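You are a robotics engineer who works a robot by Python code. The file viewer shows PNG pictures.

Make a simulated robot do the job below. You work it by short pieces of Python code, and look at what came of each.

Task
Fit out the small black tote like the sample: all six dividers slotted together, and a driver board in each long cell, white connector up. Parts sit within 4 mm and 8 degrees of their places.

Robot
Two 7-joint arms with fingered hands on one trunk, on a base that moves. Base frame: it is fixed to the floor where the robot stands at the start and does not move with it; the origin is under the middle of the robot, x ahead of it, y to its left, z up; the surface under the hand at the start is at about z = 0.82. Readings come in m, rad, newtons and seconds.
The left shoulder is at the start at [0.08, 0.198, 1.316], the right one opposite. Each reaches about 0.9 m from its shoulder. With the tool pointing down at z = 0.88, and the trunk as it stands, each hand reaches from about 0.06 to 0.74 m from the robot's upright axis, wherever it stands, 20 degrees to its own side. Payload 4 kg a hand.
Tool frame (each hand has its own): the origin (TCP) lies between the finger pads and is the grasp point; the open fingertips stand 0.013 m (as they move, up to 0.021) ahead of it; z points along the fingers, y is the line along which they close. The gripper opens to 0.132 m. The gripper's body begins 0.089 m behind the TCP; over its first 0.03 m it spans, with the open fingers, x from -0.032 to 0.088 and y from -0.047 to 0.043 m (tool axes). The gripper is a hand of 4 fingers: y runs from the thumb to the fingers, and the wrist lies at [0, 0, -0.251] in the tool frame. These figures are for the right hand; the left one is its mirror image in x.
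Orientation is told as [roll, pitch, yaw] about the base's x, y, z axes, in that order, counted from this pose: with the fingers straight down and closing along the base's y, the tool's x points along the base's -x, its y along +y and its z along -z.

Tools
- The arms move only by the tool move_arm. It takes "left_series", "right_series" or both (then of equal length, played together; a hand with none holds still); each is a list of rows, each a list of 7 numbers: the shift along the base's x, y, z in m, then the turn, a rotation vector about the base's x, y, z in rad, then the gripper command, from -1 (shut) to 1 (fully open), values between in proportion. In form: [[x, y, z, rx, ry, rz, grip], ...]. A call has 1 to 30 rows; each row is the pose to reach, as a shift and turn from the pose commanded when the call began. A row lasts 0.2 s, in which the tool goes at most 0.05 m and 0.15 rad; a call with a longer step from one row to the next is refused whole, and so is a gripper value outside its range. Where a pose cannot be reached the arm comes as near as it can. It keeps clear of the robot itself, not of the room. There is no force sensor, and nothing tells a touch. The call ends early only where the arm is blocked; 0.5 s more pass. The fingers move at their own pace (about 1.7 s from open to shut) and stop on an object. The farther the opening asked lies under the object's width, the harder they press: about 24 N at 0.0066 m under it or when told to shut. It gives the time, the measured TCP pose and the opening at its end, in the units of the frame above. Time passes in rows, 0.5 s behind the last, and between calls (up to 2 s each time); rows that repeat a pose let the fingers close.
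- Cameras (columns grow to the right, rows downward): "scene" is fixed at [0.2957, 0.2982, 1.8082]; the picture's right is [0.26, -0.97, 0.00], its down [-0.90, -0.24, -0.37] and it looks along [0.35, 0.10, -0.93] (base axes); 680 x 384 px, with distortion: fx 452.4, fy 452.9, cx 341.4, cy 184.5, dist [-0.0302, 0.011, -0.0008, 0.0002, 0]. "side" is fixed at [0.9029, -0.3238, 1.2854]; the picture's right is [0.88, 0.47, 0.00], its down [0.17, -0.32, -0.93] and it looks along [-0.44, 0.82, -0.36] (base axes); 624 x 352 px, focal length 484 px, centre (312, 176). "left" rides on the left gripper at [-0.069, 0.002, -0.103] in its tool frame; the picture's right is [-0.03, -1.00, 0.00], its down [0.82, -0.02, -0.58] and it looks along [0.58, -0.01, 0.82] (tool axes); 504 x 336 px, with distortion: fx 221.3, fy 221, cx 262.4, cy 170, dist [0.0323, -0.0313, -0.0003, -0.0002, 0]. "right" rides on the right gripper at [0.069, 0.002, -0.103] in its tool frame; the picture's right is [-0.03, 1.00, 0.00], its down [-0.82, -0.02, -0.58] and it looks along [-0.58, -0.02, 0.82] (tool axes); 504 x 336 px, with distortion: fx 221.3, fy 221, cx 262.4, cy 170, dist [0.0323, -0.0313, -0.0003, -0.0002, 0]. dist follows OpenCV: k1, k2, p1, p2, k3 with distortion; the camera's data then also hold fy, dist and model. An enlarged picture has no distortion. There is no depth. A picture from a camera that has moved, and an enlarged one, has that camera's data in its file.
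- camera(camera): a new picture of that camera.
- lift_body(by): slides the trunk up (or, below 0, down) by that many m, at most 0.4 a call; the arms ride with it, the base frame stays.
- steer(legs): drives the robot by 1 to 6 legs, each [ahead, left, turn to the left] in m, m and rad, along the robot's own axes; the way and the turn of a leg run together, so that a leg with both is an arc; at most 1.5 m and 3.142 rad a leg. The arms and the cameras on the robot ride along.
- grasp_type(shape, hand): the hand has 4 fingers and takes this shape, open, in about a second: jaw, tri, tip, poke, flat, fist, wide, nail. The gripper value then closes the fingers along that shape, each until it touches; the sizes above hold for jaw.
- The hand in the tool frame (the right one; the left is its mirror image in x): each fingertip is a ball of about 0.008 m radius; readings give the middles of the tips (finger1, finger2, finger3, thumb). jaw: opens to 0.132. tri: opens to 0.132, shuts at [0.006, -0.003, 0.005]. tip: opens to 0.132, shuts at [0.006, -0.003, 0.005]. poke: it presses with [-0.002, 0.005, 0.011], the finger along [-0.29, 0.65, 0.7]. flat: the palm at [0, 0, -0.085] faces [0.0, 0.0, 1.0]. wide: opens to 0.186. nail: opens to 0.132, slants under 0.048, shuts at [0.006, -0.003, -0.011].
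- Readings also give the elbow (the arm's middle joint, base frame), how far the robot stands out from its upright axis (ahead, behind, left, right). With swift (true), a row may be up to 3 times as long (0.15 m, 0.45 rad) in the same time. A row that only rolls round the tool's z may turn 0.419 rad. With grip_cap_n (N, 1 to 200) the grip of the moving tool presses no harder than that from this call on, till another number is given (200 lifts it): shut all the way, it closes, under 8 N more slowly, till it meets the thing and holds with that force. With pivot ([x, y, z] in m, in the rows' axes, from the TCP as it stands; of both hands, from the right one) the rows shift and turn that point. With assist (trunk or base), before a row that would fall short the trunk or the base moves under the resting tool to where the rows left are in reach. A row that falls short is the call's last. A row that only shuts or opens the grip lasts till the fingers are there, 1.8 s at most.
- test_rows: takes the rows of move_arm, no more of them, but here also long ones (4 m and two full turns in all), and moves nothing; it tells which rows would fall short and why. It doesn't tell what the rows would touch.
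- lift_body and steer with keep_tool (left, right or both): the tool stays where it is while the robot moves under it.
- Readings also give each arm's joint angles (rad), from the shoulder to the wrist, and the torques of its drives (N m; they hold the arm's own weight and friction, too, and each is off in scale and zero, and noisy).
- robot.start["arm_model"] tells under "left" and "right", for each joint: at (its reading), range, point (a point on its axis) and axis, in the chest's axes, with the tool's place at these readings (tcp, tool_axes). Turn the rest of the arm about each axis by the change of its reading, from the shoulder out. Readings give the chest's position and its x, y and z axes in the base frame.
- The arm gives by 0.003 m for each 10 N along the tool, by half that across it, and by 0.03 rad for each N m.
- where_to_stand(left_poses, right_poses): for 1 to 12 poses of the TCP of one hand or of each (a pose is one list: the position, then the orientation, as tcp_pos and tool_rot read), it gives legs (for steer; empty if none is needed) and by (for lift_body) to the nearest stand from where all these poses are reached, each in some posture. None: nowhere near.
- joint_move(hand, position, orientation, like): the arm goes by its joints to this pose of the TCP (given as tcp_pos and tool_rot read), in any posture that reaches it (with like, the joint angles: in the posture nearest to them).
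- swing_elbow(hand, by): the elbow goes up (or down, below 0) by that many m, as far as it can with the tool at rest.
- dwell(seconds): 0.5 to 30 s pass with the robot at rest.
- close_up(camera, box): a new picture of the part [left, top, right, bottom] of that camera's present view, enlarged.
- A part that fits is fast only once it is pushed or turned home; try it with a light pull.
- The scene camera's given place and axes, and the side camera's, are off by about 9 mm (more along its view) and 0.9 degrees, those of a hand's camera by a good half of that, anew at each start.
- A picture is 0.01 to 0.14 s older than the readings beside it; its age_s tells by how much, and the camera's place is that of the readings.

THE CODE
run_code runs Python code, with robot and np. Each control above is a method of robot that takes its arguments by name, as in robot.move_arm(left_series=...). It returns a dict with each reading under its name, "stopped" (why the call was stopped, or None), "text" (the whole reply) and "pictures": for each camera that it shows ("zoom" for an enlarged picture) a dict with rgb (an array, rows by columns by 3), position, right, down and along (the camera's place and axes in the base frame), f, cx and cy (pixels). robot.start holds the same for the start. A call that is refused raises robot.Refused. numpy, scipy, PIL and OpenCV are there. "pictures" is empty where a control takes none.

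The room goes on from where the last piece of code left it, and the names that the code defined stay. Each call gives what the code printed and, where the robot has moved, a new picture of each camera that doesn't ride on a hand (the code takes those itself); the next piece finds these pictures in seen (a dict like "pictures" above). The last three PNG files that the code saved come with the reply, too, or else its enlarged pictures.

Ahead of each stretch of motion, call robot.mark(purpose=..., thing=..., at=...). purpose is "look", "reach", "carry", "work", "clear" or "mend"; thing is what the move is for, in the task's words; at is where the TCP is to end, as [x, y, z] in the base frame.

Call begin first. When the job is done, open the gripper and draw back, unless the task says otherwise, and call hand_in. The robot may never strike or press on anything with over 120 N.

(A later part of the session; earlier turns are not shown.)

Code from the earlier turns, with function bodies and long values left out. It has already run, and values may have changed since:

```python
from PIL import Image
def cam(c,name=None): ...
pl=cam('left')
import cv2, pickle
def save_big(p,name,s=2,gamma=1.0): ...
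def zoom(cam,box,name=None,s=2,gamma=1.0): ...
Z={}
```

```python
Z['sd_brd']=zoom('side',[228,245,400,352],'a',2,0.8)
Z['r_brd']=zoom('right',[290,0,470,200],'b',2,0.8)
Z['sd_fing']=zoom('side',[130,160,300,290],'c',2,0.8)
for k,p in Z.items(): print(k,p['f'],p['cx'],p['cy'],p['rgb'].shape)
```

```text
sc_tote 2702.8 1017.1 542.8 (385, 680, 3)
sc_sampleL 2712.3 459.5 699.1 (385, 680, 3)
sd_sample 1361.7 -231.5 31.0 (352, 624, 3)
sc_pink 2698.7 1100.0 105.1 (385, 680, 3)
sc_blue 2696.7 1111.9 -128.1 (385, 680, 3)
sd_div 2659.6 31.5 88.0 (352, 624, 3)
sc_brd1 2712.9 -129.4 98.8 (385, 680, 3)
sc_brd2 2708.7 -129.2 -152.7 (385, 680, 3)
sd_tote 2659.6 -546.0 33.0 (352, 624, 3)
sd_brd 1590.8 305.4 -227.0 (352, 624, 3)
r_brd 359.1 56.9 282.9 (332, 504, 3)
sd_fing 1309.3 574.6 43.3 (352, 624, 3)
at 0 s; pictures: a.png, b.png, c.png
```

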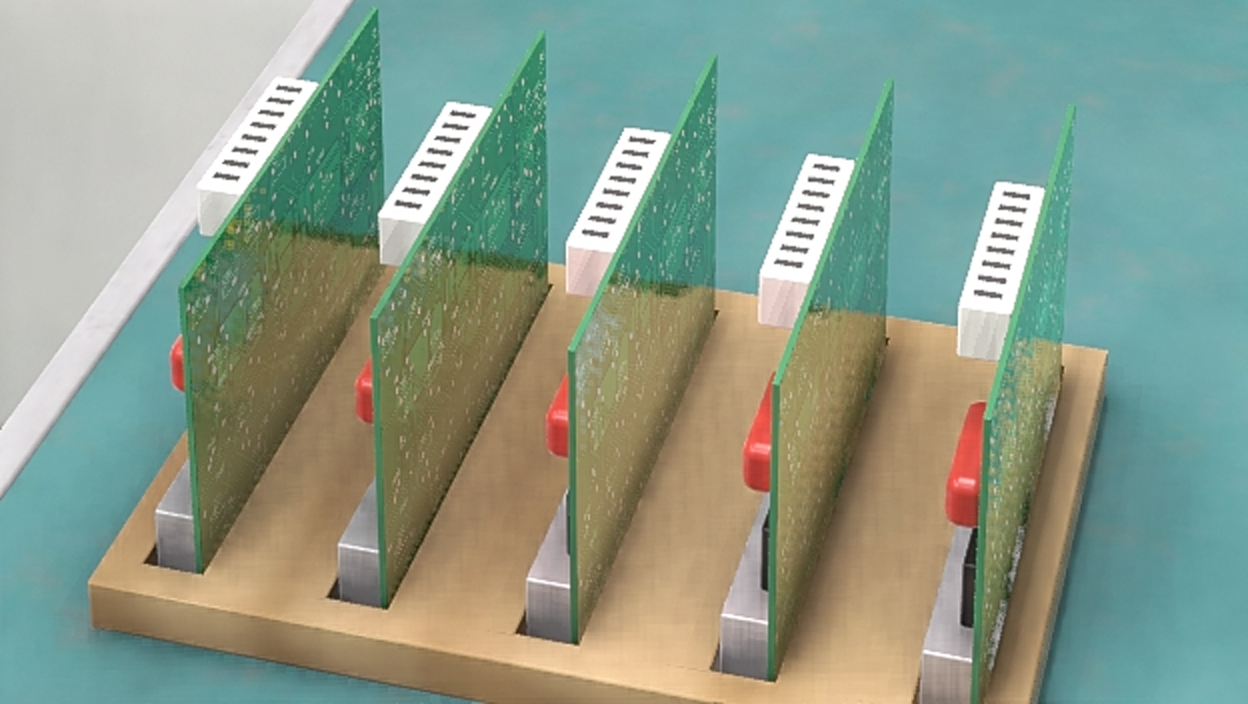

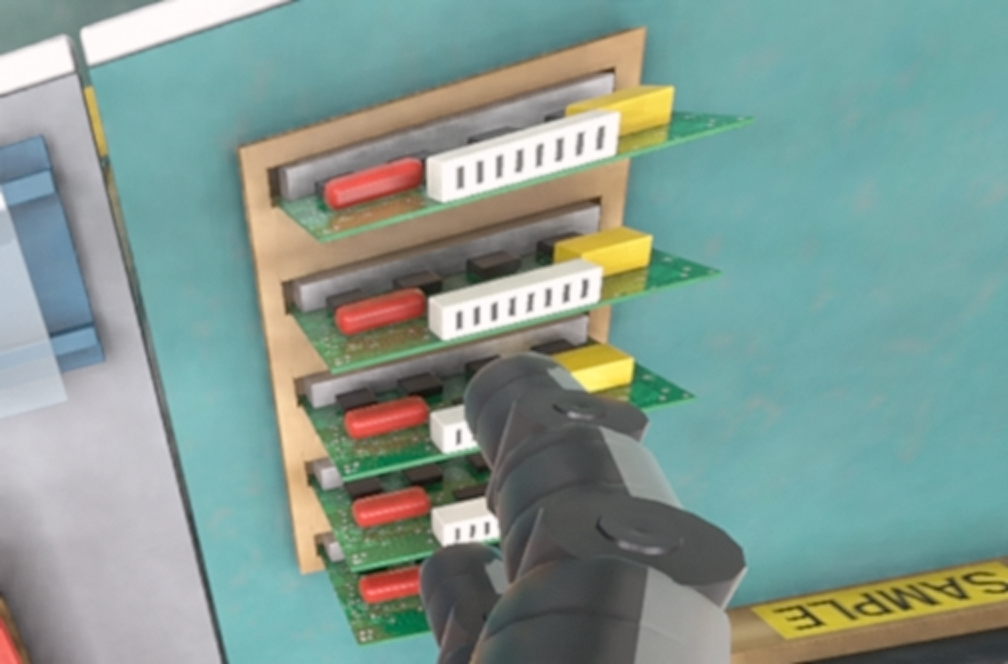

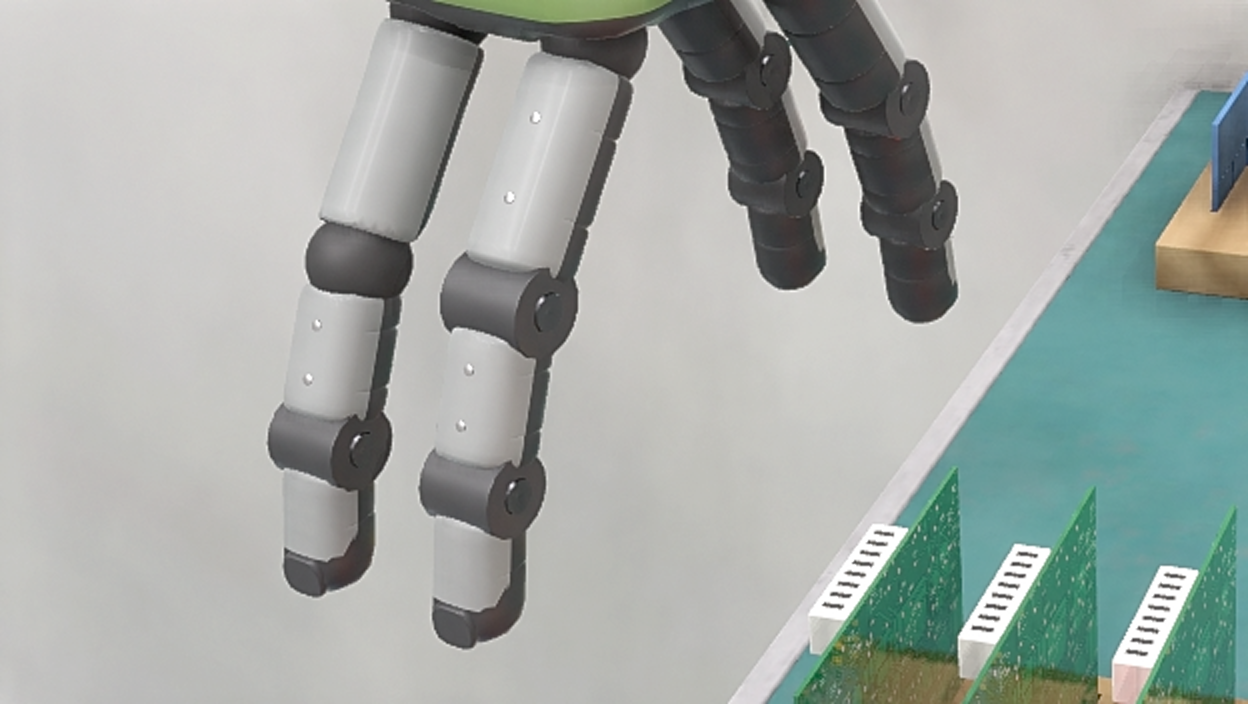

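```python
from scipy.optimize import least_squares
from scipy.spatial.transform import Rotation as Rot
def camR(p): 
    R=np.array([p['right'],p['down'],p['along']],float).T
    u,s,vt=np.linalg.svd(R); return u@vt
def campose(p,c=None):
    R=camR(p); t=np.array(p['position'],float)
    if c is not None:
        t=t+R@c[:3]; R=R@Rot.from_rotvec(c[3:]).as_matrix()
    return R,t
def proj(p,X,c=None,s=2):
    R,t=campose(p,c); Y=(np.atleast_2d(X)-t)@R
    x=Y[:,0]/Y[:,2]; y=Y[:,1]/Y[:,2]
    if 'dist' in p:
        k1,k2,p1,p2,k3=p['dist']; r2=x*x+y*y; d=1+k1*r2+k2*r2*r2+k3*r2**3
        x,y=x*d+2*p1*x*y+p2*(r2+2*x*x), y*d+p1*(r2+2*y*y)+2*p2*x*y
    return np.c_[x*p['f']+p['cx'],y*p.get('fy',p['f'])+p['cy']]*s
def ray(p,uv,c=None,s=2):
    R,t=campose(p,c); u,v=np.array(uv,float)/s
    x=(u-p['cx'])/p['f']; y=(v-p['cy'])/p.get('fy',p['f'])
    if 'dist' in p:
        x,y=cv2.undistortPoints(np.array([[[x,y]]]),np.eye(3),np.array(p['dist']))[0,0]
    d=R@np.array([x,y,1.]); return t,d/np.linalg.norm(d)
def onz(p,uv,z,c=None,s=2):
    t,d=ray(p,uv,c,s); return t+d*(z-t[2])/d[2]
def Rz(a): return Rot.from_euler('z',a).as_matrix()
P0=dict(zt=0.82,
 dx=0.51,dy=0.65,dyaw=0.26,dW=0.2,dL=0.22,dH=0.02, b0=-0.085,b1=-0.05,ba0=0.,ba1=0.,bL=0.13,bT=0.003,bZ=0.07,
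 p0=-0.016,p1=0.02,p2=0.055,p3=0.09,pL=0.19,pT=0.003,pZ=0.07,pch=0.004,pS=0.07,pSw=0.005,pa=0.,
 kx=0.615,ky=0.21,kyaw=0.26,kW=0.14,kL=0.2,kH=0.012,k0=-0.075,kp=0.04,gL=0.115,gZ=0.09,gT=0.0016,
 tx=0.744,ty=0.698,tyaw=0.26,tL=0.2,tW=0.14,tH=0.05,rp=0.026,rg=0.008,rZ=0.042,rB=0.087)
for cn in ('sc','sd','r'):
    for i in range(6): P0[cn+str(i)]=0.
def D(q,a,b,z): return np.array([q['dx'],q['dy'],q['zt']])+Rz(q['dyaw'])@np.array([a,b,z])
def K(q,a,b,z): return np.array([q['kx'],q['ky'],q['zt']])+Rz(q['kyaw'])@np.array([a,b,z])
def T(q,a,b,z): return np.array([q['tx'],q['ty'],q['zt']])+Rz(q['tyaw'])@np.array([a,b,z])
def blue(i,end,side): return lambda q: D(q,q['b%d'%i]+side*q['bT']/2,q['ba%d'%i]+end*q['bL']/2,q['bZ'])
def drack(a,b,top): return lambda q: D(q,a*q['dL']/2,b*q['dW']/2,top*q['dH'])
def krack(a,b,top): return lambda q: K(q,a*q['kL']/2,b*q['kW']/2,top*q['kH'])
def pinkend(i,end,side): return lambda q: D(q,q['p%d'%i]+side*q['pT']/2,q['pa']+end*(q['pL']/2-q['pch']),q['pZ'])
def pinkslot(i,end,io,side): return lambda q: D(q,q['p%d'%i]+side*q['pT']/2,q['pa']+end*(q['pS']+io*q['pSw']),q['pZ'])
def pinkbase(i,end,side): return lambda q: D(q,q['p%d'%i]+side*q['pT']/2,q['pa']+end*(q['pL']/2),q['dH'])
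def brd(i,end): return lambda q: K(q,q['k0']+i*q['kp'],end*q['gL']/2,q['gZ'])
OBS=[]
def ob(im,f,uv,sig=1.5): OBS.append((im,f,np.array(uv,float),sig))
for i,(lf,ln,rf,rn) in {1:((251,310),(248,322),(974,333),(972,346)),0:((219,498),(217,511),(950,521),(948,534))}.items():
    ob('sc_blue',blue(i,1,1),lf);ob('sc_blue',blue(i,1,-1),ln);ob('sc_blue',blue(i,-1,1),rf);ob('sc_blue',blue(i,-1,-1),rn)
for i,(rn,rf,ln,lf) in {0:((191,251),(203,253),(333,42),(343,44)),1:((355,268),(367,270),(482,56),(492,57))}.items():
    ob('sd_div',blue(i,1,1),lf);ob('sd_div',blue(i,1,-1),ln);ob('sd_div',blue(i,-1,1),rf);ob('sd_div',blue(i,-1,-1),rn)
ob('sc_blue',drack(-1,1,1),(66,628));ob('sc_blue',drack(-1,-1,1),(1199,665));ob('sc_blue',drack(-1,-1,0),(1216,685),2.5);ob('sc_blue',drack(-1,1,0),(100,652),3)
ob('sc_pink',drack(1,-1,1),(1278,111));ob('sc_pink',drack(1,-1,0),(1293,146),3)
ob('sd_div',drack(-1,-1,1),(76,497));ob('sd_div',drack(-1,-1,0),(76,586));ob('sd_div',drack(1,-1,1),(1089,612));ob('sd_div',drack(1,-1,0),(1083,701));ob('sd_div',drack(1,1,1),(1176,221))
pk={3:[(201,67),(301,69),(350,71),(1028,92),(1075,94),(1179,97)],2:[(170,236),(272,239),(322,241),(1008,262),(1056,264),(1160,267)],
    1:[(138,410),(241,413),(292,415),(986,436),(1036,438),(1141,441)],0:[(105,589),(210,591),(261,593),(965,615),(1015,617),(1122,620)]}
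for i,l in pk.items():
    for f,uv in zip([pinkend(i,1,1),pinkslot(i,1,1,1),pinkslot(i,1,-1,1),pinkslot(i,-1,-1,1),pinkslot(i,-1,1,1),pinkend(i,-1,1)],l): ob('sc_pink',f,uv,2)
for i,(a,b) in {0:((664,31),(498,528)),1:((815,44),(670,547)),2:((968,57),(844,567)),3:((1122,71),(1021,587))}.items():
    ob('sd_div',pinkend(i,1,1),a,2);ob('sd_div',pinkbase(i,-1,1),b,2)
for i,(a,b) in {4:((390,66),(1050,85)),3:((392,282),(1063,302)),2:((395,505),(1077,526))}.items():
    ob('sc_brd1',brd(i,1),a,2);ob('sc_brd1',brd(i,-1),b,2)
for i,(a,b) in {1:((398,233),(1090,254)),0:((401,472),(1105,493))}.items():
    ob('sc_brd2',brd(i,1),a,2);ob('sc_brd2',brd(i,-1),b,2)
for i,(a,b) in {0:((376,9),(182,289)),1:((543,32),(374,318)),2:((715,56),(572,350)),3:((891,80),(776,384)),4:((1073,105),(988,419))}.items():
    ob('sd_brd',brd(i,1),a);ob('sd_brd',brd(i,-1),b)
for i,(a,b) in {0:((754,120),(322,240)),1:((723,272),(335,372)),2:((696,397),(345,479))}.items():
    ob('r_brd',brd(i,1),a);ob('r_brd',brd(i,-1),b)
ob('r_brd',brd(3,-1),(353,569));ob('r_brd',brd(4,-1),(360,643))
ob('sc_brd1',krack(1,1,1),(293,158));ob('sc_brd1',krack(1,-1,1),(1016,182));ob('sc_brd2',krack(-1,1,1),(300,680));ob('sc_brd2',krack(-1,-1,1),(1073,705))
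ob('sd_brd',krack(-1,-1,1),(89,583));ob('sd_brd',krack(-1,-1,0),(92,626));ob('sd_brd',krack(1,1,1),(1108,351))
ob('r_brd',krack(-1,1,1),(646,28));ob('r_brd',krack(-1,-1,1),(239,149));ob('r_brd',krack(1,-1,1),(302,574))
# tote
def tc(a,b,top): return lambda q: T(q,a*q['tW']/2,b*q['tL']/2,top*q['tH'])
ob('sc_tote',tc(1,1,1),(237,27),4);ob('sc_tote',tc(1,-1,1),(1197,55),4);ob('sc_tote',tc(-1,1,1),(128,627),4);ob('sc_tote',tc(-1,-1,1),(1137,660),4)
ob('sc_tote',tc(-1,1,0),(203,727),5);ob('sc_tote',tc(-1,-1,0),(1171,755),5)
ob('sd_tote',tc(-1,1,1),(295,55),4);ob('sd_tote',tc(-1,-1,1),(258,427),4);ob('sd_tote',tc(-1,-1,0),(238,636),5)
def rib(i,end,side): return lambda q: T(q,(i-1.5)*q['rp']+side*q['rg']/2,end*q['rB'],q['rZ'])
for i,(f,n) in {3:((272,145),(268,180)),2:((252,258),(247,293)),1:((232,372),(226,408)),0:((212,489),(205,526))}.items():
    ob('sc_tote',rib(i,1,1),f,2);ob('sc_tote',rib(i,1,-1),n,2)
for i,(f,n) in {3:((1142,171),(1138,207)),2:((1130,284),(1126,321)),1:((1118,399),(1114,436)),0:((1106,516),(1101,554))}.items():
    ob('sc_tote',rib(i,-1,1),f,2);ob('sc_tote',rib(i,-1,-1),n,2)
for i,(n,f) in {0:((411,104),(452,107)),1:((536,116),(577,119)),2:((663,128),(705,131))}.items():
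    ob('sd_tote',rib(i,1,1),f,4);ob('sd_tote',rib(i,1,-1),n,4)
def cc(q,im):
    n=im.split('_')[0]; return np.array([q[n+str(i)] for i in range(6)])
PRI={'zt':(0.82,0.005)}
for cn,(a,b) in dict(sc=(0.005,0.009),sd=(0.005,0.009),r=(0.003,0.005)).items():
    for i in range(6): PRI[cn+str(i)]=(0,(a*(1.5 if i==2 else 1)) if i<3 else b)
def fit(P0,extra=None):
    keys=list(P0)
    def res(x):
        q=dict(zip(keys,x)); r=[]
        for im,f,uv,sig in OBS: r+=list((proj(Z[im],f(q),cc(q,im))[0]-uv)/sig)
        for k,(m,s) in PRI.items(): r.append((q[k]-m)/s)
        for k in keys:
            if k not in PRI: r.append((q[k]-P0[k])/0.2)
        if extra: r+=list(extra(q))
        return np.array(r)
    S=least_squares(res,[P0[k] for k in keys],x_scale=0.01,loss='soft_l1',f_scale=2)
    cov=np.linalg.pinv(S.jac.T@S.jac)
    return dict(zip(keys,S.x)),dict(zip(keys,np.sqrt(np.diag(cov)))),S
Q,SD,S=fit(P0)
for k in Q: print(k,round(Q[k],4),'+-',round(SD[k],4),end=' | ')
print(S.cost,len(S.fun))
for im,f,uv,sig in OBS:
    e=proj(Z[im],f(Q),cc(Q,im))[0]-uv
    if np.abs(e).max()>2*sig: print(im,uv,e.round(1))
```

```text
zt 0.8177 +- 0.0035 | dx 0.5097 +- 0.0042 | dy 0.6424 +- 0.0049 | dyaw 0.2321 +- 0.0045 | dW 0.2059 +- 0.0015 | dL 0.1999 +- 0.0014 | dH 0.0193 +- 0.0003 | b0 -0.0851 +- 0.0006 | b1 -0.051 +- 0.0004 | ba0 -0.0 +- 0.0003 | ba1 -0.0001 +- 0.0003 | bL 0.1287 +- 0.0009 | bT 0.0024 +- 0.0001 | bZ 0.0585 +- 0.0005 | p0 -0.0155 +- 0.0707 | p1 0.0186 +- 0.0707 | p2 0.0526 +- 0.0707 | p3 0.0865 +- 0.0707 | pL 0.1907 +- 0.0018 | pT -0.0004 +- 0.1414 | pZ 0.0582 +- 0.0006 | pch 0.0037 +- 0.0006 | pS 0.068 +- 0.0005 | pSw 0.0046 +- 0.0001 | pa 0.0 +- 0.0002 | kx 0.6155 +- 0.0031 | ky 0.1949 +- 0.0029 | kyaw 0.2323 +- 0.0044 | kW 0.1403 +- 0.001 | kL 0.2 +- 0.0014 | kH 0.011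 +- 0.0004 | k0 -0.0783 +- 0.0006 | kp 0.042 +- 0.0003 | gL 0.1197 +- 0.0009 | gZ 0.0831 +- 0.0007 | gT 0.0016 +- 0.2 | tx 0.7321 +- 0.0045 | ty 0.6864 +- 0.0052 | tyaw 0.2315 +- 0.0046 | tL 0.1957 +- 0.0016 | tW 0.1364 +- 0.0012 | tH 0.0436 +- 0.0007 | rp 0.0261 +- 0.0002 | rg 0.0082 +- 0.0002 | rZ 0.039 +- 0.0006 | rB 0.0881 +- 0.0006 | sc0 0.0037 +- 0.0036 | sc1 0.0065 +- 0.0035 | sc2 -0.0024 +- 0.0056 | sc3 -0.0035 +- 0.0019 | sc4 0.0044 +- 0.0023 | sc5 -0.0029 +- 0.0041 | sd0 -0.0018 +- 0.0035 | sd1 0.0017 +- 0.0028 | sd2 -0.0016 +- 0.0047 | sd3 -0.001 +- 0.0011 | sd4 -0.0112 +- 0.0042 | sd5 0.0012 +- 0.0019 | r0 0.0027 +- 0.0027 | r1 0.0027 +- 0.0027 | r2 -0.0006 +- 0.0029 | r3 0.0056 +- 0.0034 | r4 0.0029 +- 0.0038 | r5 0.0089 +- 0.0044 | 22.922504812969024 320
at 0 s; pictures: none, as the robot has not moved
```

```python
Z['sc_sample2']=zoom('scene',[265,90,378,154],'a',2,0.6)
Z['sd_s2']=zoom('side',[445,215,560,280],'b',2,0.6)
Z['sc_full']=robot.start['pictures']['scene']; Z['sd_full']=robot.start['pictures']['side']; Z['l_full0']=pl
save_big(Z['sc_full'],'c',2,0.6)
```

```text
at 0 s; pictures: a.png, b.png, c.png
```

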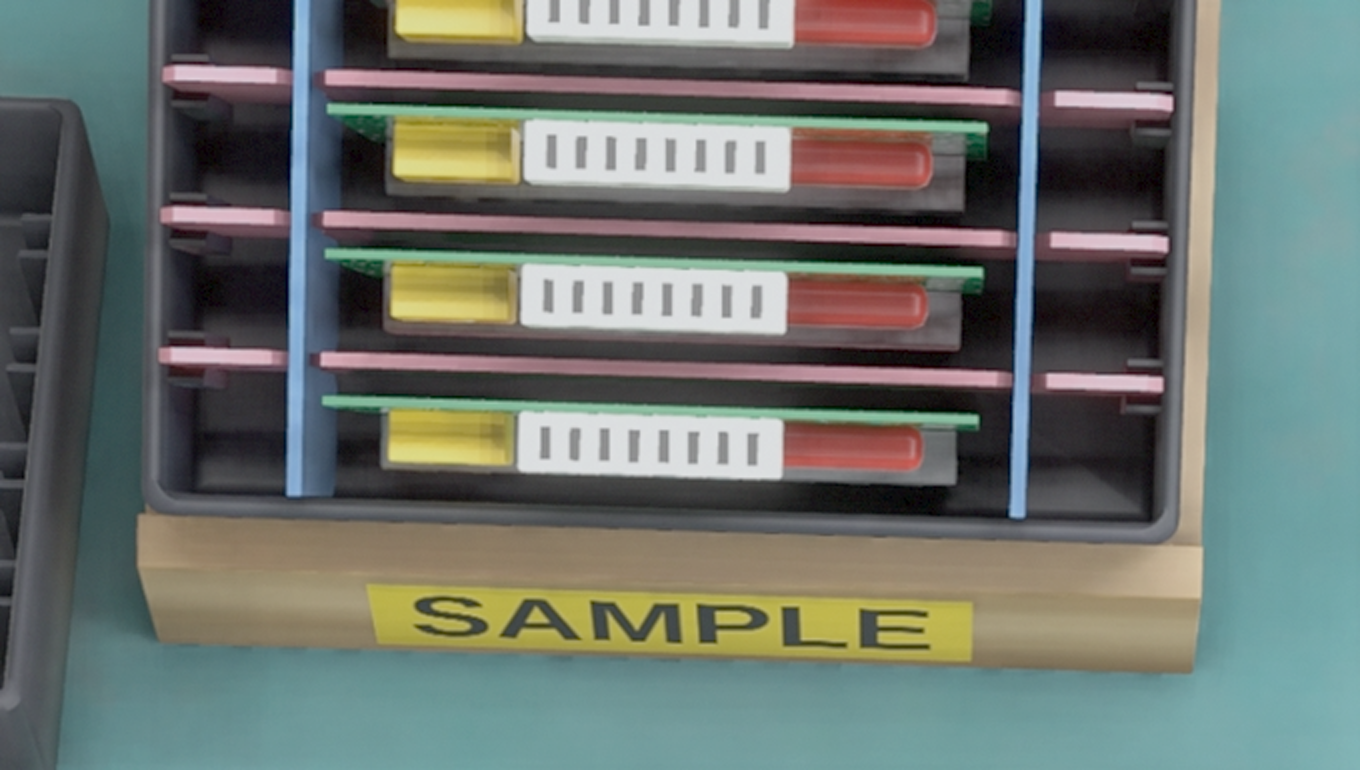

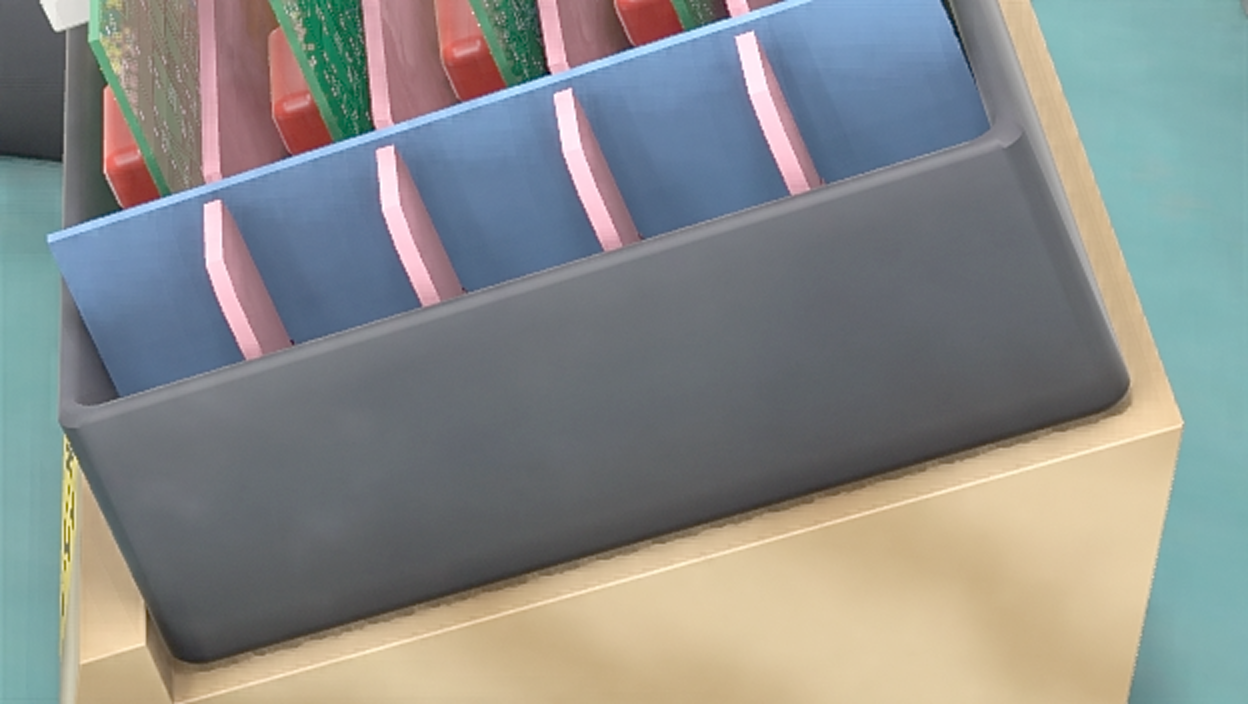

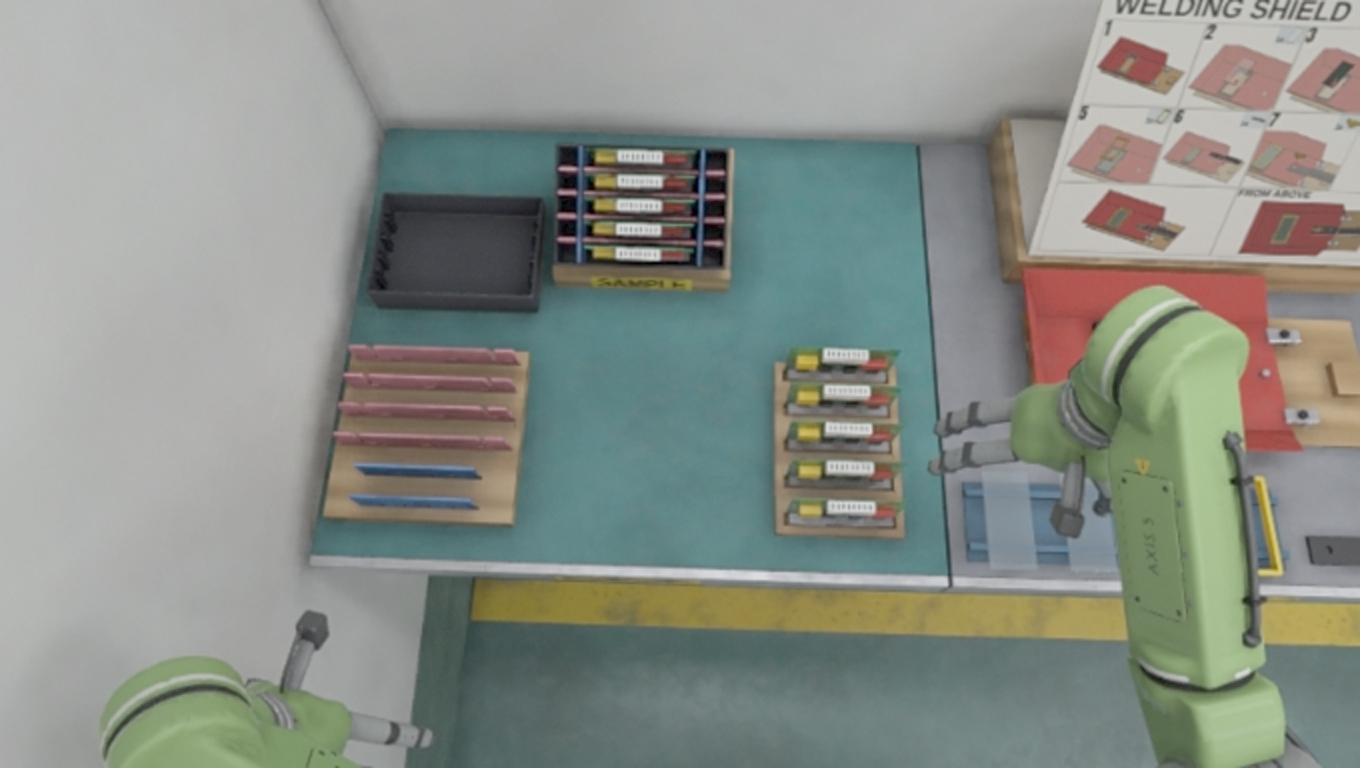

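```python
P1=dict(Q); P1['pT']=0.003
for i in range(4): P1['p%d'%i]=Q['p%d'%i]-0.0017
PRI['pT']=(0.0028,0.0003); PRI['gT']=(0.0016,0.0001)
P1.update(sx=0.83,sy=0.48,sz=0.88,syaw=0.232,stilt=0.35,sbZ=0.058,spZ=0.058,sbB=0.068,sg0=-0.047,sgp=0.026,sgZ=0.083,sg4=0.058,sg00=-0.047)
def SM(q,a,b,z): return np.array([q['sx'],q['sy'],q['sz']])+Rz(q['syaw'])@Rot.from_euler('y',-q['stilt']).as_matrix()@np.array([a,b,z])
def sblue(e,a): return lambda q: SM(q,a*q['bL']/2,e*q['sbB'],q['sbZ'])
def spink(i,b): return lambda q: SM(q,(i-1.5)*q['rp'],b(q),q['spZ'])
def sbrd(i,e): return lambda q: SM(q,q['sg00'] if i==0 else q['sg4'] if i==4 else q['sg0']+i*q['rp'],e*q['gL']/2,q['sgZ'])
def stc(a,b,top): return lambda q: SM(q,a*q['tW']/2,b*q['tL']/2,top*q['tH'])
ob('sc_sampleL',sblue(1,1),(306,59));ob('sc_sampleL',sblue(1,-1),(295,759));ob('sc_sampleL',sblue(-1,1),(1040,81));ob('sc_sample2',sblue(-1,-1),(1017,518))
ob('sd_sample',sblue(-1,-1),(311,405));ob('sd_sample',sblue(-1,1),(766,261));ob('sd_s2',sblue(-1,-1),(48,238));ob('sd_tote',sblue(1,1),(1193,106))
for i,(a,b) in {4:((333,77),(996,98)),3:((331,228),(991,247)),2:((329,373),(987,391)),1:((326,518),(983,537)),0:((323,665),(979,684))}.items():
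    ob('sc_sampleL',sbrd(i,1),a);ob('sc_sampleL',sbrd(i,-1),b)
for i,(a,b) in {0:((470,228),(467,538)),1:((624,173),(640,477)),2:((779,119),(816,420)),3:((937,64),(997,359)),4:((1103,5),(1187,297))}.items():
    ob('sd_tote',sbrd(i,1),a);ob('sd_tote',sbrd(i,-1),b,3)
for i,uv in {0:(213,201),1:(386,147),2:(564,90),3:(745,33)}.items(): ob('sd_s2',spink(i,lambda q:-(q['pS']+q['pSw'])),uv,2)
for i,uv in {3:(1058,220),2:(1055,364),1:(1050,505),0:(1045,647)}.items(): ob('sc_sampleL',spink(i,lambda q:-(q['pS']+q['pSw'])),uv,2)
for i,uv in {3:(279,198),2:(277,340),1:(275,482),0:(273,622)}.items(): ob('sc_sampleL',spink(i,lambda q:(q['pS']+q['pSw'])),uv,2)
ob('sd_s2',stc(-1,-1,1),(62,425),4);ob('sd_s2',stc(1,-1,1),(1020,135),4);ob('sd_s2',stc(-1,-1,0),(183,668),5);ob('sd_s2',stc(1,-1,0),(1133,398),5)
ob('sc_sampleL',stc(1,1,1),(157,43),4);ob('sc_sampleL',stc(1,-1,1),(1198,74),4);ob('sc_sample2',stc(-1,1,1),(145,510),4);ob('sc_sample2',stc(-1,-1,1),(1175,540),4)
Q,SD,S=fit(P1)
for k in Q: print(k,round(Q[k],4),'+-',round(SD[k],4),end=' | ')
print(S.cost,len(S.fun))
for im,f,uv,sig in OBS:
    e=proj(Z[im],f(Q),cc(Q,im))[0]-uv
    if np.abs(e).max()>2*sig: print(im,uv,e.round(1))
YAW=Q['tyaw']
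def toB(X): return Rz(-YAW)@np.array(X)
def frB(X): return Rz(YAW)@np.array(X)
csc=cc(Q,'sc');csd=cc(Q,'sd')
print('tote',toB(T(Q,0,0,0)),'rack',toB(D(Q,0,0,0)),'boards',toB(K(Q,0,0,0)),'sample',toB(SM(Q,0,0,0)))
for n,uv,z in [('tbl near-left',(310,560),Q['zt']),('far-left',(386,128),Q['zt']),('near right',(949,582),Q['zt']),('far right',(918,144),Q['zt']),('floor skirt',(473,580),0),('floor skirt',(458,740),0),('skirt top',(428,578),0.1),('skirt top',(406,765),0.1),('yellow',(800,595),0),('yellow',(800,632),0)]:
    print(n,toB(onz(Z['sc_full'],uv,z,csc)).round(4))
# vertical corner line of the room
for uv in [(320,0),(352,65),(380,118)]:
    t,d=ray(Z['sc_full'],uv,csc); print(toB(t),toB(d)/toB(d)[0])
for uv in [(935,0),(905,130)]:
    t,d=ray(Z['sd_sample'],uv,csd); print(toB(t),toB(d)/toB(d)[1])
```

```text
zt 0.8181 +- 0.0035 | dx 0.5094 +- 0.0041 | dy 0.6424 +- 0.0048 | dyaw 0.232 +- 0.0045 | dW 0.2059 +- 0.0015 | dL 0.1998 +- 0.0014 | dH 0.0193 +- 0.0003 | b0 -0.085 +- 0.0006 | b1 -0.051 +- 0.0004 | ba0 0.0 +- 0.0002 | ba1 -0.0001 +- 0.0002 | bL 0.1288 +- 0.0009 | bT 0.0024 +- 0.0001 | bZ 0.0585 +- 0.0005 | p0 -0.0171 +- 0.0003 | p1 0.017 +- 0.0003 | p2 0.0509 +- 0.0004 | p3 0.0849 +- 0.0007 | pL 0.1909 +- 0.0018 | pT 0.0028 +- 0.0003 | pZ 0.0583 +- 0.0005 | pch 0.0038 +- 0.0006 | pS 0.068 +- 0.0005 | pSw 0.0045 +- 0.0001 | pa -0.0 +- 0.0002 | kx 0.6154 +- 0.0031 | ky 0.1949 +- 0.0028 | kyaw 0.2324 +- 0.0045 | kW 0.1403 +- 0.001 | kL 0.1999 +- 0.0014 | kH 0.0109 +- 0.0004 | k0 -0.0782 +- 0.0006 | kp 0.042 +- 0.0003 | gL 0.1199 +- 0.0008 | gZ 0.0829 +- 0.0007 | gT 0.0016 +- 0.0001 | tx 0.7318 +- 0.0045 | ty 0.6863 +- 0.0051 | tyaw 0.2316 +- 0.0046 | tL 0.1958 +- 0.0015 | tW 0.1363 +- 0.001 | tH 0.0435 +- 0.0005 | rp 0.026 +- 0.0002 | rg 0.0082 +- 0.0002 | rZ 0.0391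 +- 0.0005 | rB 0.0881 +- 0.0006 | sc0 0.0031 +- 0.0035 | sc1 0.0058 +- 0.0034 | sc2 -0.0029 +- 0.0056 | sc3 -0.0042 +- 0.0017 | sc4 0.0049 +- 0.002 | sc5 -0.003 +- 0.0042 | sd0 -0.002 +- 0.0035 | sd1 0.0026 +- 0.0028 | sd2 -0.0006 +- 0.0047 | sd3 0.0002 +- 0.0008 | sd4 -0.011 +- 0.0042 | sd5 0.0014 +- 0.0018 | r0 0.0024 +- 0.0027 | r1 0.0028 +- 0.0027 | r2 -0.0007 +- 0.0029 | r3 0.006 +- 0.0034 | r4 0.0037 +- 0.0038 | r5 0.0092 +- 0.0045 | sx 0.8246 +- 0.0041 | sy 0.4808 +- 0.0041 | sz 0.8799 +- 0.0032 | syaw 0.2324 +- 0.0045 | stilt 0.4868 +- 0.002 | sbZ 0.0582 +- 0.0006 | spZ 0.058 +- 0.0006 | sbB 0.068 +- 0.0005 | sg0 -0.0466 +- 0.0004 | sgp 0.026 +- 0.2 | sgZ 0.0828 +- 0.0008 | sg4 0.0581 +- 0.0004 | sg00 -0.0471 +- 0.0004 | 33.06584783935163 429
tote [0.86979092 0.49997953 0.81810197] rack [0.64331344 0.50831848 0.81810197] boards [0.64370131 0.04840808 0.81810197] sample [0.91300452 0.27863402 0.87988903]
tbl near-left [0.4991 0.6248 0.8181]
far-left [1.0624 0.6266 0.8181]
near right [ 0.4986 -0.0701  0.8181]
far right [ 1.0617 -0.0718  0.8181]
floor skirt [0.5953 0.6304 0.    ]
floor skirt [0.3015 0.6256 0.    ]
skirt top [0.5824 0.6921 0.1   ]
skirt top [0.2603 0.6891 0.1   ]
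yellow [ 0.5876 -0.0136  0.    ]
yellow [ 0.5173 -0.0126  0.    ]
[0.34986877 0.21906864 1.80874529] [ 1.          0.57768653 -1.07105481]
[0.34986877 0.21906864 1.80874529] [ 1.          0.57757269 -1.21789499]
[0.34986877 0.21906864 1.80874529] [ 1.          0.57398336 -1.3605933 ]
[ 0.80288529 -0.52442038  1.28319859] [ 0.23006571  1.         -0.33108637]
[ 0.80288529 -0.52442038  1.28319859] [ 0.22847863  1.         -0.38088624]
at 0 s; pictures: none, as the robot has not moved
```

```python
AM=robot.start['arm_model']
def fk(side,q):
    m=AM[side]; R=np.eye(3); t=np.zeros(3); pts=[]; axs=[]
    for i in range(7):
        p=np.array(m['point'][i]); a=np.array(m['axis'][i]); a=a/np.linalg.norm(a)
        pts.append(R@p+t); axs.append(R@a)
        Ri=Rot.from_rotvec(a*(q[i]-m['at'][i])).as_matrix()
        t=R@(p-Ri@p)+t; R=R@Ri
    return R@np.array(m['tcp'])+t, R@np.array(m['tool_axes']).T, np.array(pts),np.array(axs)
R0=np.diag([-1.,1,-1])
def toolR(rpy): return Rot.from_euler('xyz',rpy).as_matrix()@R0
def ik(side,p,R,q0,w=1e-3):
    m=AM[side]; lo,hi=np.array(m['range']).T
    def f(q):
        a,b,_,_=fk(side,q); return np.r_[a-p,0.3*Rot.from_matrix(b@R.T).as_rotvec(),w*(q-q0)]
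    s=least_squares(f,np.clip(q0,lo+1e-3,hi-1e-3),bounds=(lo,hi)); return s.x,np.linalg.norm(s.fun[:6])
qL0=np.array(AM['left']['at'])
print(fk('left',qL0)[1].round(3))
keyp={'blue0':(0.558,0.508,0.872,-90),'blue0up':(0.558,0.508,0.95,-90),'pink3':(0.728,0.508,0.872,-90),'far':(0.927,0.5,0.897,-90),'farup':(0.927,0.5,0.975,-90),'pinkfar':(0.909,0.5,0.87,-90),
      'blueL':(0.883,0.568,0.88,-180),'blueR':(0.883,0.432,0.88,-180),'brd0':(0.56,0.048,0.897,-90),'brd4':(0.73,0.048,0.897,-90),'brd0up':(0.56,0.048,0.97,-90)}
for st in [(0.24,0.18,-13.3,1.316),(0.24,0.22,-13.3,1.316),(0.22,0.25,-28,1.316),(0.22,0.25,-28,1.38)]:
    print(st)
    for n,(a,b,z,psi) in keyp.items():
        h=np.radians(st[2]); p=Rz(-h)@np.array([a-st[0],b-st[1],z-st[3]]); R=Rz(np.radians(psi)-h)@R0
        q0=qL0.copy(); q0[0]=np.arctan2(p[1]-0.195,p[0]-0.077); q0[6]=(np.radians(psi)-h+3.417-q0[0]+np.pi)%(2*np.pi)-np.pi
        q,e=ik('left',p,R,q0); print('  ',n,q.round(2),round(e,4))
zz=zoom('scene',[230,270,480,330],'a',2,0.6)
zz=zoom('side',[130,0,330,170],'b',2,0.8); Z['sd_wrist']=zz
zz=zoom('scene',[480,130,680,280],'c',2,0.8); Z['sc_wrist']=zz
```

```text
[[-1.     0.     0.003]
 [ 0.     1.     0.002]
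 [-0.003  0.002 -1.   ]]
(0.24, 0.18, -13.3, 1.316)
   blue0 [ 0.9  -0.84  1.09  1.67  2.16  2.5   1.49] 0.0
   blue0up [ 0.9  -1.    1.45  1.6   1.85  2.86  1.18] 0.0
   pink3 [ 0.63 -0.29  1.09  1.08  2.23  2.41  1.83] 0.0
   far [0.49 0.71 0.45 0.5  2.46 2.05 2.2 ] 0.0
   farup [0.49 0.72 0.58 0.54 2.28 2.33 2.03] 0.0
   pinkfar [0.5  0.6  0.51 0.54 2.47 2.02 2.21] 0.0
   blueL [0.62 0.57 0.55 0.55 2.44 2.06 0.48] 0.0
   blueR [0.38 0.34 0.74 0.67 2.38 2.18 0.65] 0.0
   brd0 [-0.76 -0.38  1.06  1.33  2.01  2.68  3.  ] 0.0
   brd4 [-0.46  0.08  0.95  0.83  2.25  2.38  2.94] 0.0
   brd0up [-0.76 -0.52  1.52  1.06  1.86  2.85  2.85] 0.0
(0.24, 0.22, -13.3, 1.316)
   blue0 [ 0.76 -0.91  1.06  1.76  2.17  2.48  1.64] 0.0
   blue0up [ 0.76 -1.07  1.41  1.72  1.84  2.86  1.32] 0.0
   pink3 [ 0.54 -0.35  1.11  1.13  2.22  2.42  1.91] 0.0
   far [0.42 0.65 0.51 0.53 2.43 2.08 2.25] 0.0
   farup [0.42 0.66 0.64 0.56 2.25 2.37 2.07] 0.0
   pinkfar [0.43 0.54 0.56 0.57 2.45 2.05 2.26] 0.0
   blueL [0.56 0.48 0.63 0.6  2.42 2.11 0.52] 0.0
   blueR [0.31 0.32 0.76 0.68 2.37 2.2  0.72] 0.0
   brd0 [-0.81 -0.17  0.87  1.32  1.96  2.74  3.  ] 0.0
   brd4 [-0.52  0.25  0.76  0.86  2.25  2.37  3.  ] 0.0
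   brd0up [-0.81 -0.33  1.43  0.96  1.89  2.82  2.93] 0.0
(0.22, 0.25, -28, 1.316)
   blue0 [ 1.09 -0.94  1.04  1.82  2.18  2.47  1.58] 0.0
   blue0up [ 1.09 -1.11  1.38  1.79  1.84  2.86  1.24] 0.0
   pink3 [ 0.83 -0.42  1.13  1.19  2.2   2.44  1.86] 0.0
   far [0.69 0.52 0.62 0.59 2.39 2.15 2.19] 0.0
   farup [0.69 0.54 0.74 0.61 2.2  2.45 1.99] 0.0
   pinkfar [0.7  0.42 0.66 0.62 2.42 2.11 2.21] 0.0
   blueL [0.84 0.38 0.71 0.65 2.39 2.17 0.47] 0.0
   blueR [0.58 0.21 0.83 0.74 2.34 2.25 0.67] 0.0
   brd0 [-0.59 -0.22  0.89  1.38  1.92  2.78  3.  ] 0.0
   brd4 [-0.28  0.14  0.86  0.87  2.23  2.4   3.  ] 0.0
   brd0up [-0.59 -0.42  1.47  1.    1.88  2.83  2.96] 0.0
(0.22, 0.25, -28, 1.38)
   blue0 [ 1.09 -0.94  0.98  1.67  2.41  2.12  1.81] 0.0
   blue0up [ 1.09 -0.95  1.07  1.84  2.11  2.56  1.51] 0.0
   pink3 [ 0.83 -0.4   1.02  1.11  2.39  2.15  2.06] 0.0
   far [0.69 0.57 0.47 0.53 2.53 1.91 2.32] 0.0
   farup [0.69 0.52 0.65 0.6  2.36 2.21 2.16] 0.0
   pinkfar [0.7  0.48 0.5  0.55 2.55 1.86 2.34] 0.0
   blueL [0.84 0.42 0.57 0.59 2.52 1.92 0.6 ] 0.0
   blueR [0.58 0.24 0.7  0.68 2.48 2.   0.82] 0.0
   brd0 [-0.59  0.28 -0.21  1.95  1.93  2.77  3.  ] 0.0084
   brd4 [-0.28  0.56 -0.2   1.5   2.24  2.39  3.  ] 0.003
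   brd0up [-0.59 -0.26  0.98  1.32  1.92  2.78  3.  ] 0.0
at 0 s; pictures: a.png, b.png, c.png
```

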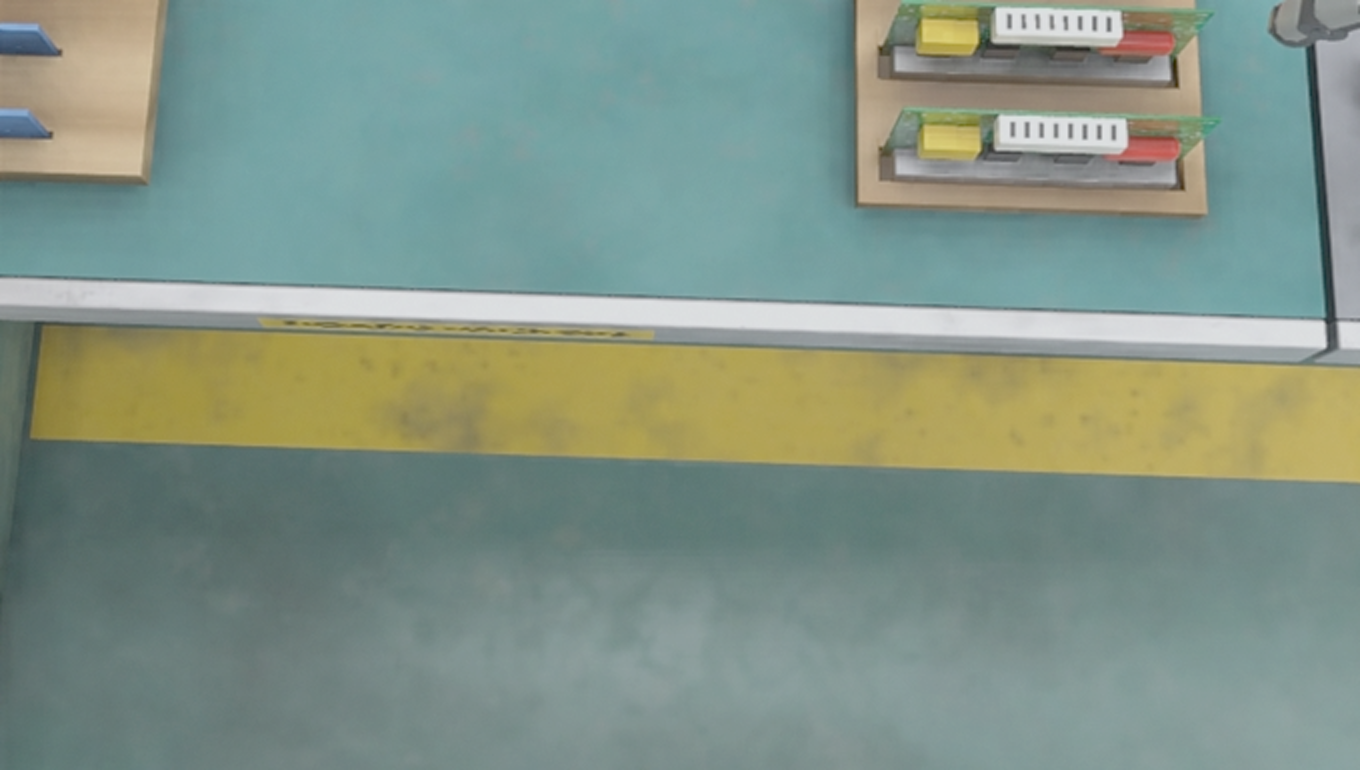

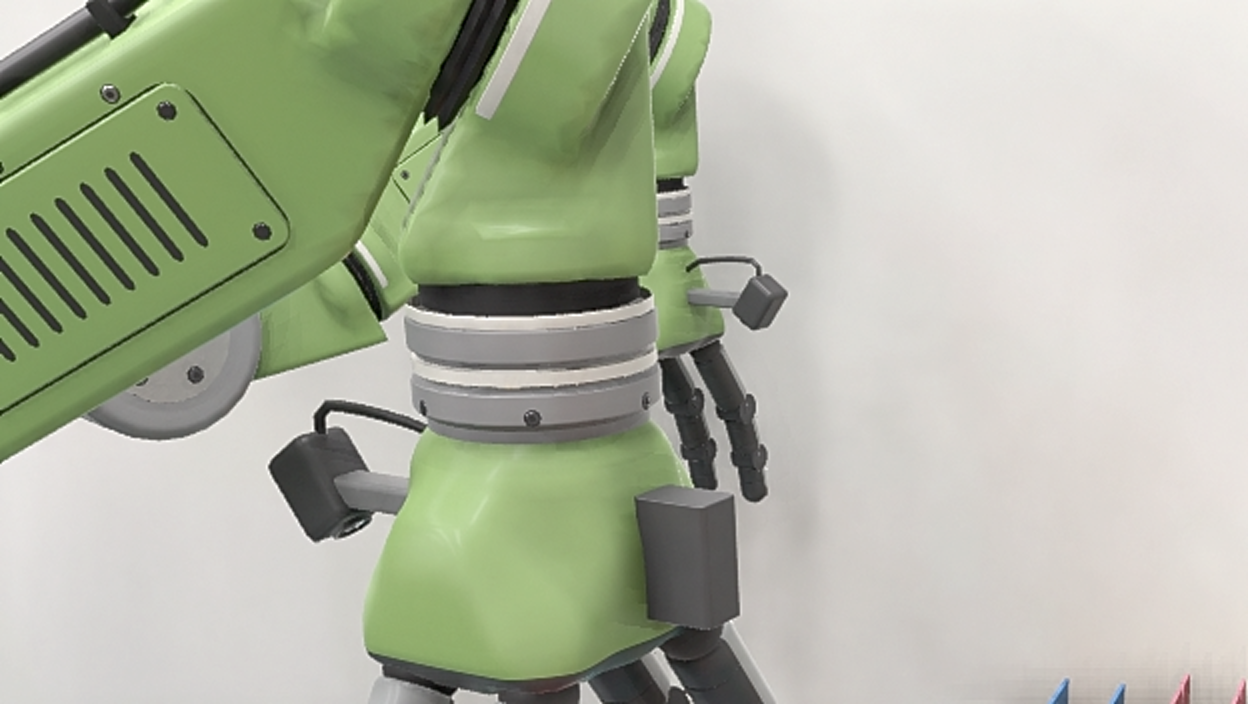

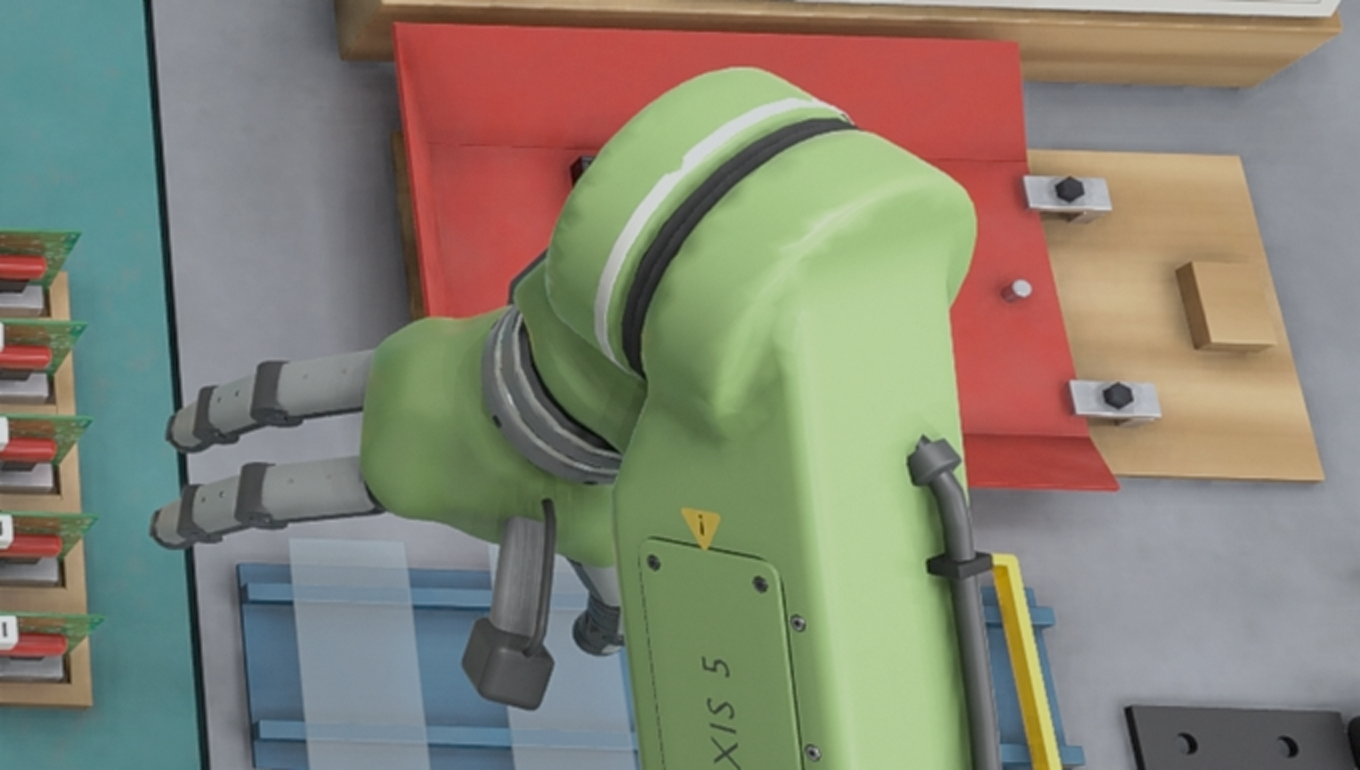

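```python
DRIVE=frB([0.235,0.24,0]); print(DRIVE)
LAST=robot.start
CMD={s:[np.array(LAST[s+'_tcp_pos']),toolR(LAST[s+'_tool_rot']),0.132] for s in ('left','right')}
def Rpsi(psi): return Rz(YAW+np.radians(psi))@R0
def gval(o): return float(np.clip(o/0.066-1,-1,1))
def row(side,p,R,o):
    p0,Rc,_=CMD[side]
    return [float(x) for x in np.r_[p-p0,Rot.from_matrix(R@Rc.T).as_rotvec(),gval(o)]]
seq=[(0.728,0.508,0.97,-90),(0.728,0.508,0.872,-90),(0.909,0.5,0.94,-90),(0.909,0.5,0.872,-90),(0.626,0.508,0.872,-90),(0.626,0.508,0.94,-90),(0.592,0.508,0.872,-90),(0.592,0.508,0.945,-90),
 (0.883,0.568,0.945,-180),(0.883,0.568,0.875,-180),(0.883,0.568,0.945,-180),(0.558,0.508,0.92,-270),(0.558,0.508,0.872,-270),(0.558,0.508,0.93,-270),(0.883,0.432,0.945,-180),(0.883,0.432,0.875,-180),(0.75,0.4,0.96,-220),
 (0.728,0.048,0.93,-270),(0.728,0.048,0.895,-270),(0.72,0.42,0.97,-270),(0.922,0.5,0.97,-270),(0.922,0.5,0.895,-270),(0.72,0.42,0.97,-270),(0.56,0.048,0.94,-270),(0.56,0.048,0.895,-270)]
for part in (seq[:8],seq[7:16],[seq[7]]+seq[14:19],[seq[7],seq[14]]+seq[19:]):
    rows=[row('left',frB([a,b,z])-DRIVE,Rpsi(psi),0.02) for a,b,z,psi in part]
    try: print(robot.test_rows(left_series=rows)['text'])
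    except robot.Refused as e: print('refused',e)
```

```text
[0.17362403 0.28754077 0.        ]
left hand would fall short: row 5, 6, 7, 8 (row 5: the arm would meet the robot's body; short by 0.01 m and 0.0 rad; the last pose is in reach with the trunk moved by 0.1 m; with assist the robot looks for a place from which the rows are in reach)
left fingertips at the last pose, as now bent (base frame): [[0.361, 0.341, 0.941], [0.353, 0.376, 0.941], [0.209, 0.342, 0.941], [0.217, 0.307, 0.941]]
left hand would fall short: row 1, 2, 3, 5, 6, 7, 8 (row 1: the arm would meet the robot's body; short by 0.104 m and 0.559 rad; another posture of the arm reaches the last pose; with assist the robot looks for a place from which the rows are in reach)
left fingertips at the last pose, as now bent (base frame): [[0.585, 0.258, 0.871], [0.62, 0.267, 0.871], [0.586, 0.411, 0.871], [0.551, 0.403, 0.871]]
left hand would fall short: row 1, 2, 3, 4, 5, 6 (row 1: the arm would meet the robot's body; short by 0.104 m and 0.559 rad; another posture of the arm reaches the last pose; with assist the robot looks for a place from which the rows are in reach)
left fingertips at the last pose, as now bent (base frame): [[0.447, -0.074, 0.891], [0.455, -0.109, 0.891], [0.599, -0.075, 0.891], [0.591, -0.04, 0.891]]
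left hand would fall short: row 1, 2, 3, 4, 5, 6, 7, 8 (row 1: the arm would meet the robot's body; short by 0.104 m and 0.559 rad; the last pose is in reach with the trunk moved by 0.1 m; with assist the robot looks for a place from which the rows are in reach)
left fingertips at the last pose, as now bent (base frame): [[0.283, -0.113, 0.891], [0.292, -0.148, 0.891], [0.436, -0.114, 0.891], [0.427, -0.079, 0.891]]
at 0 s; pictures: scene, side
```

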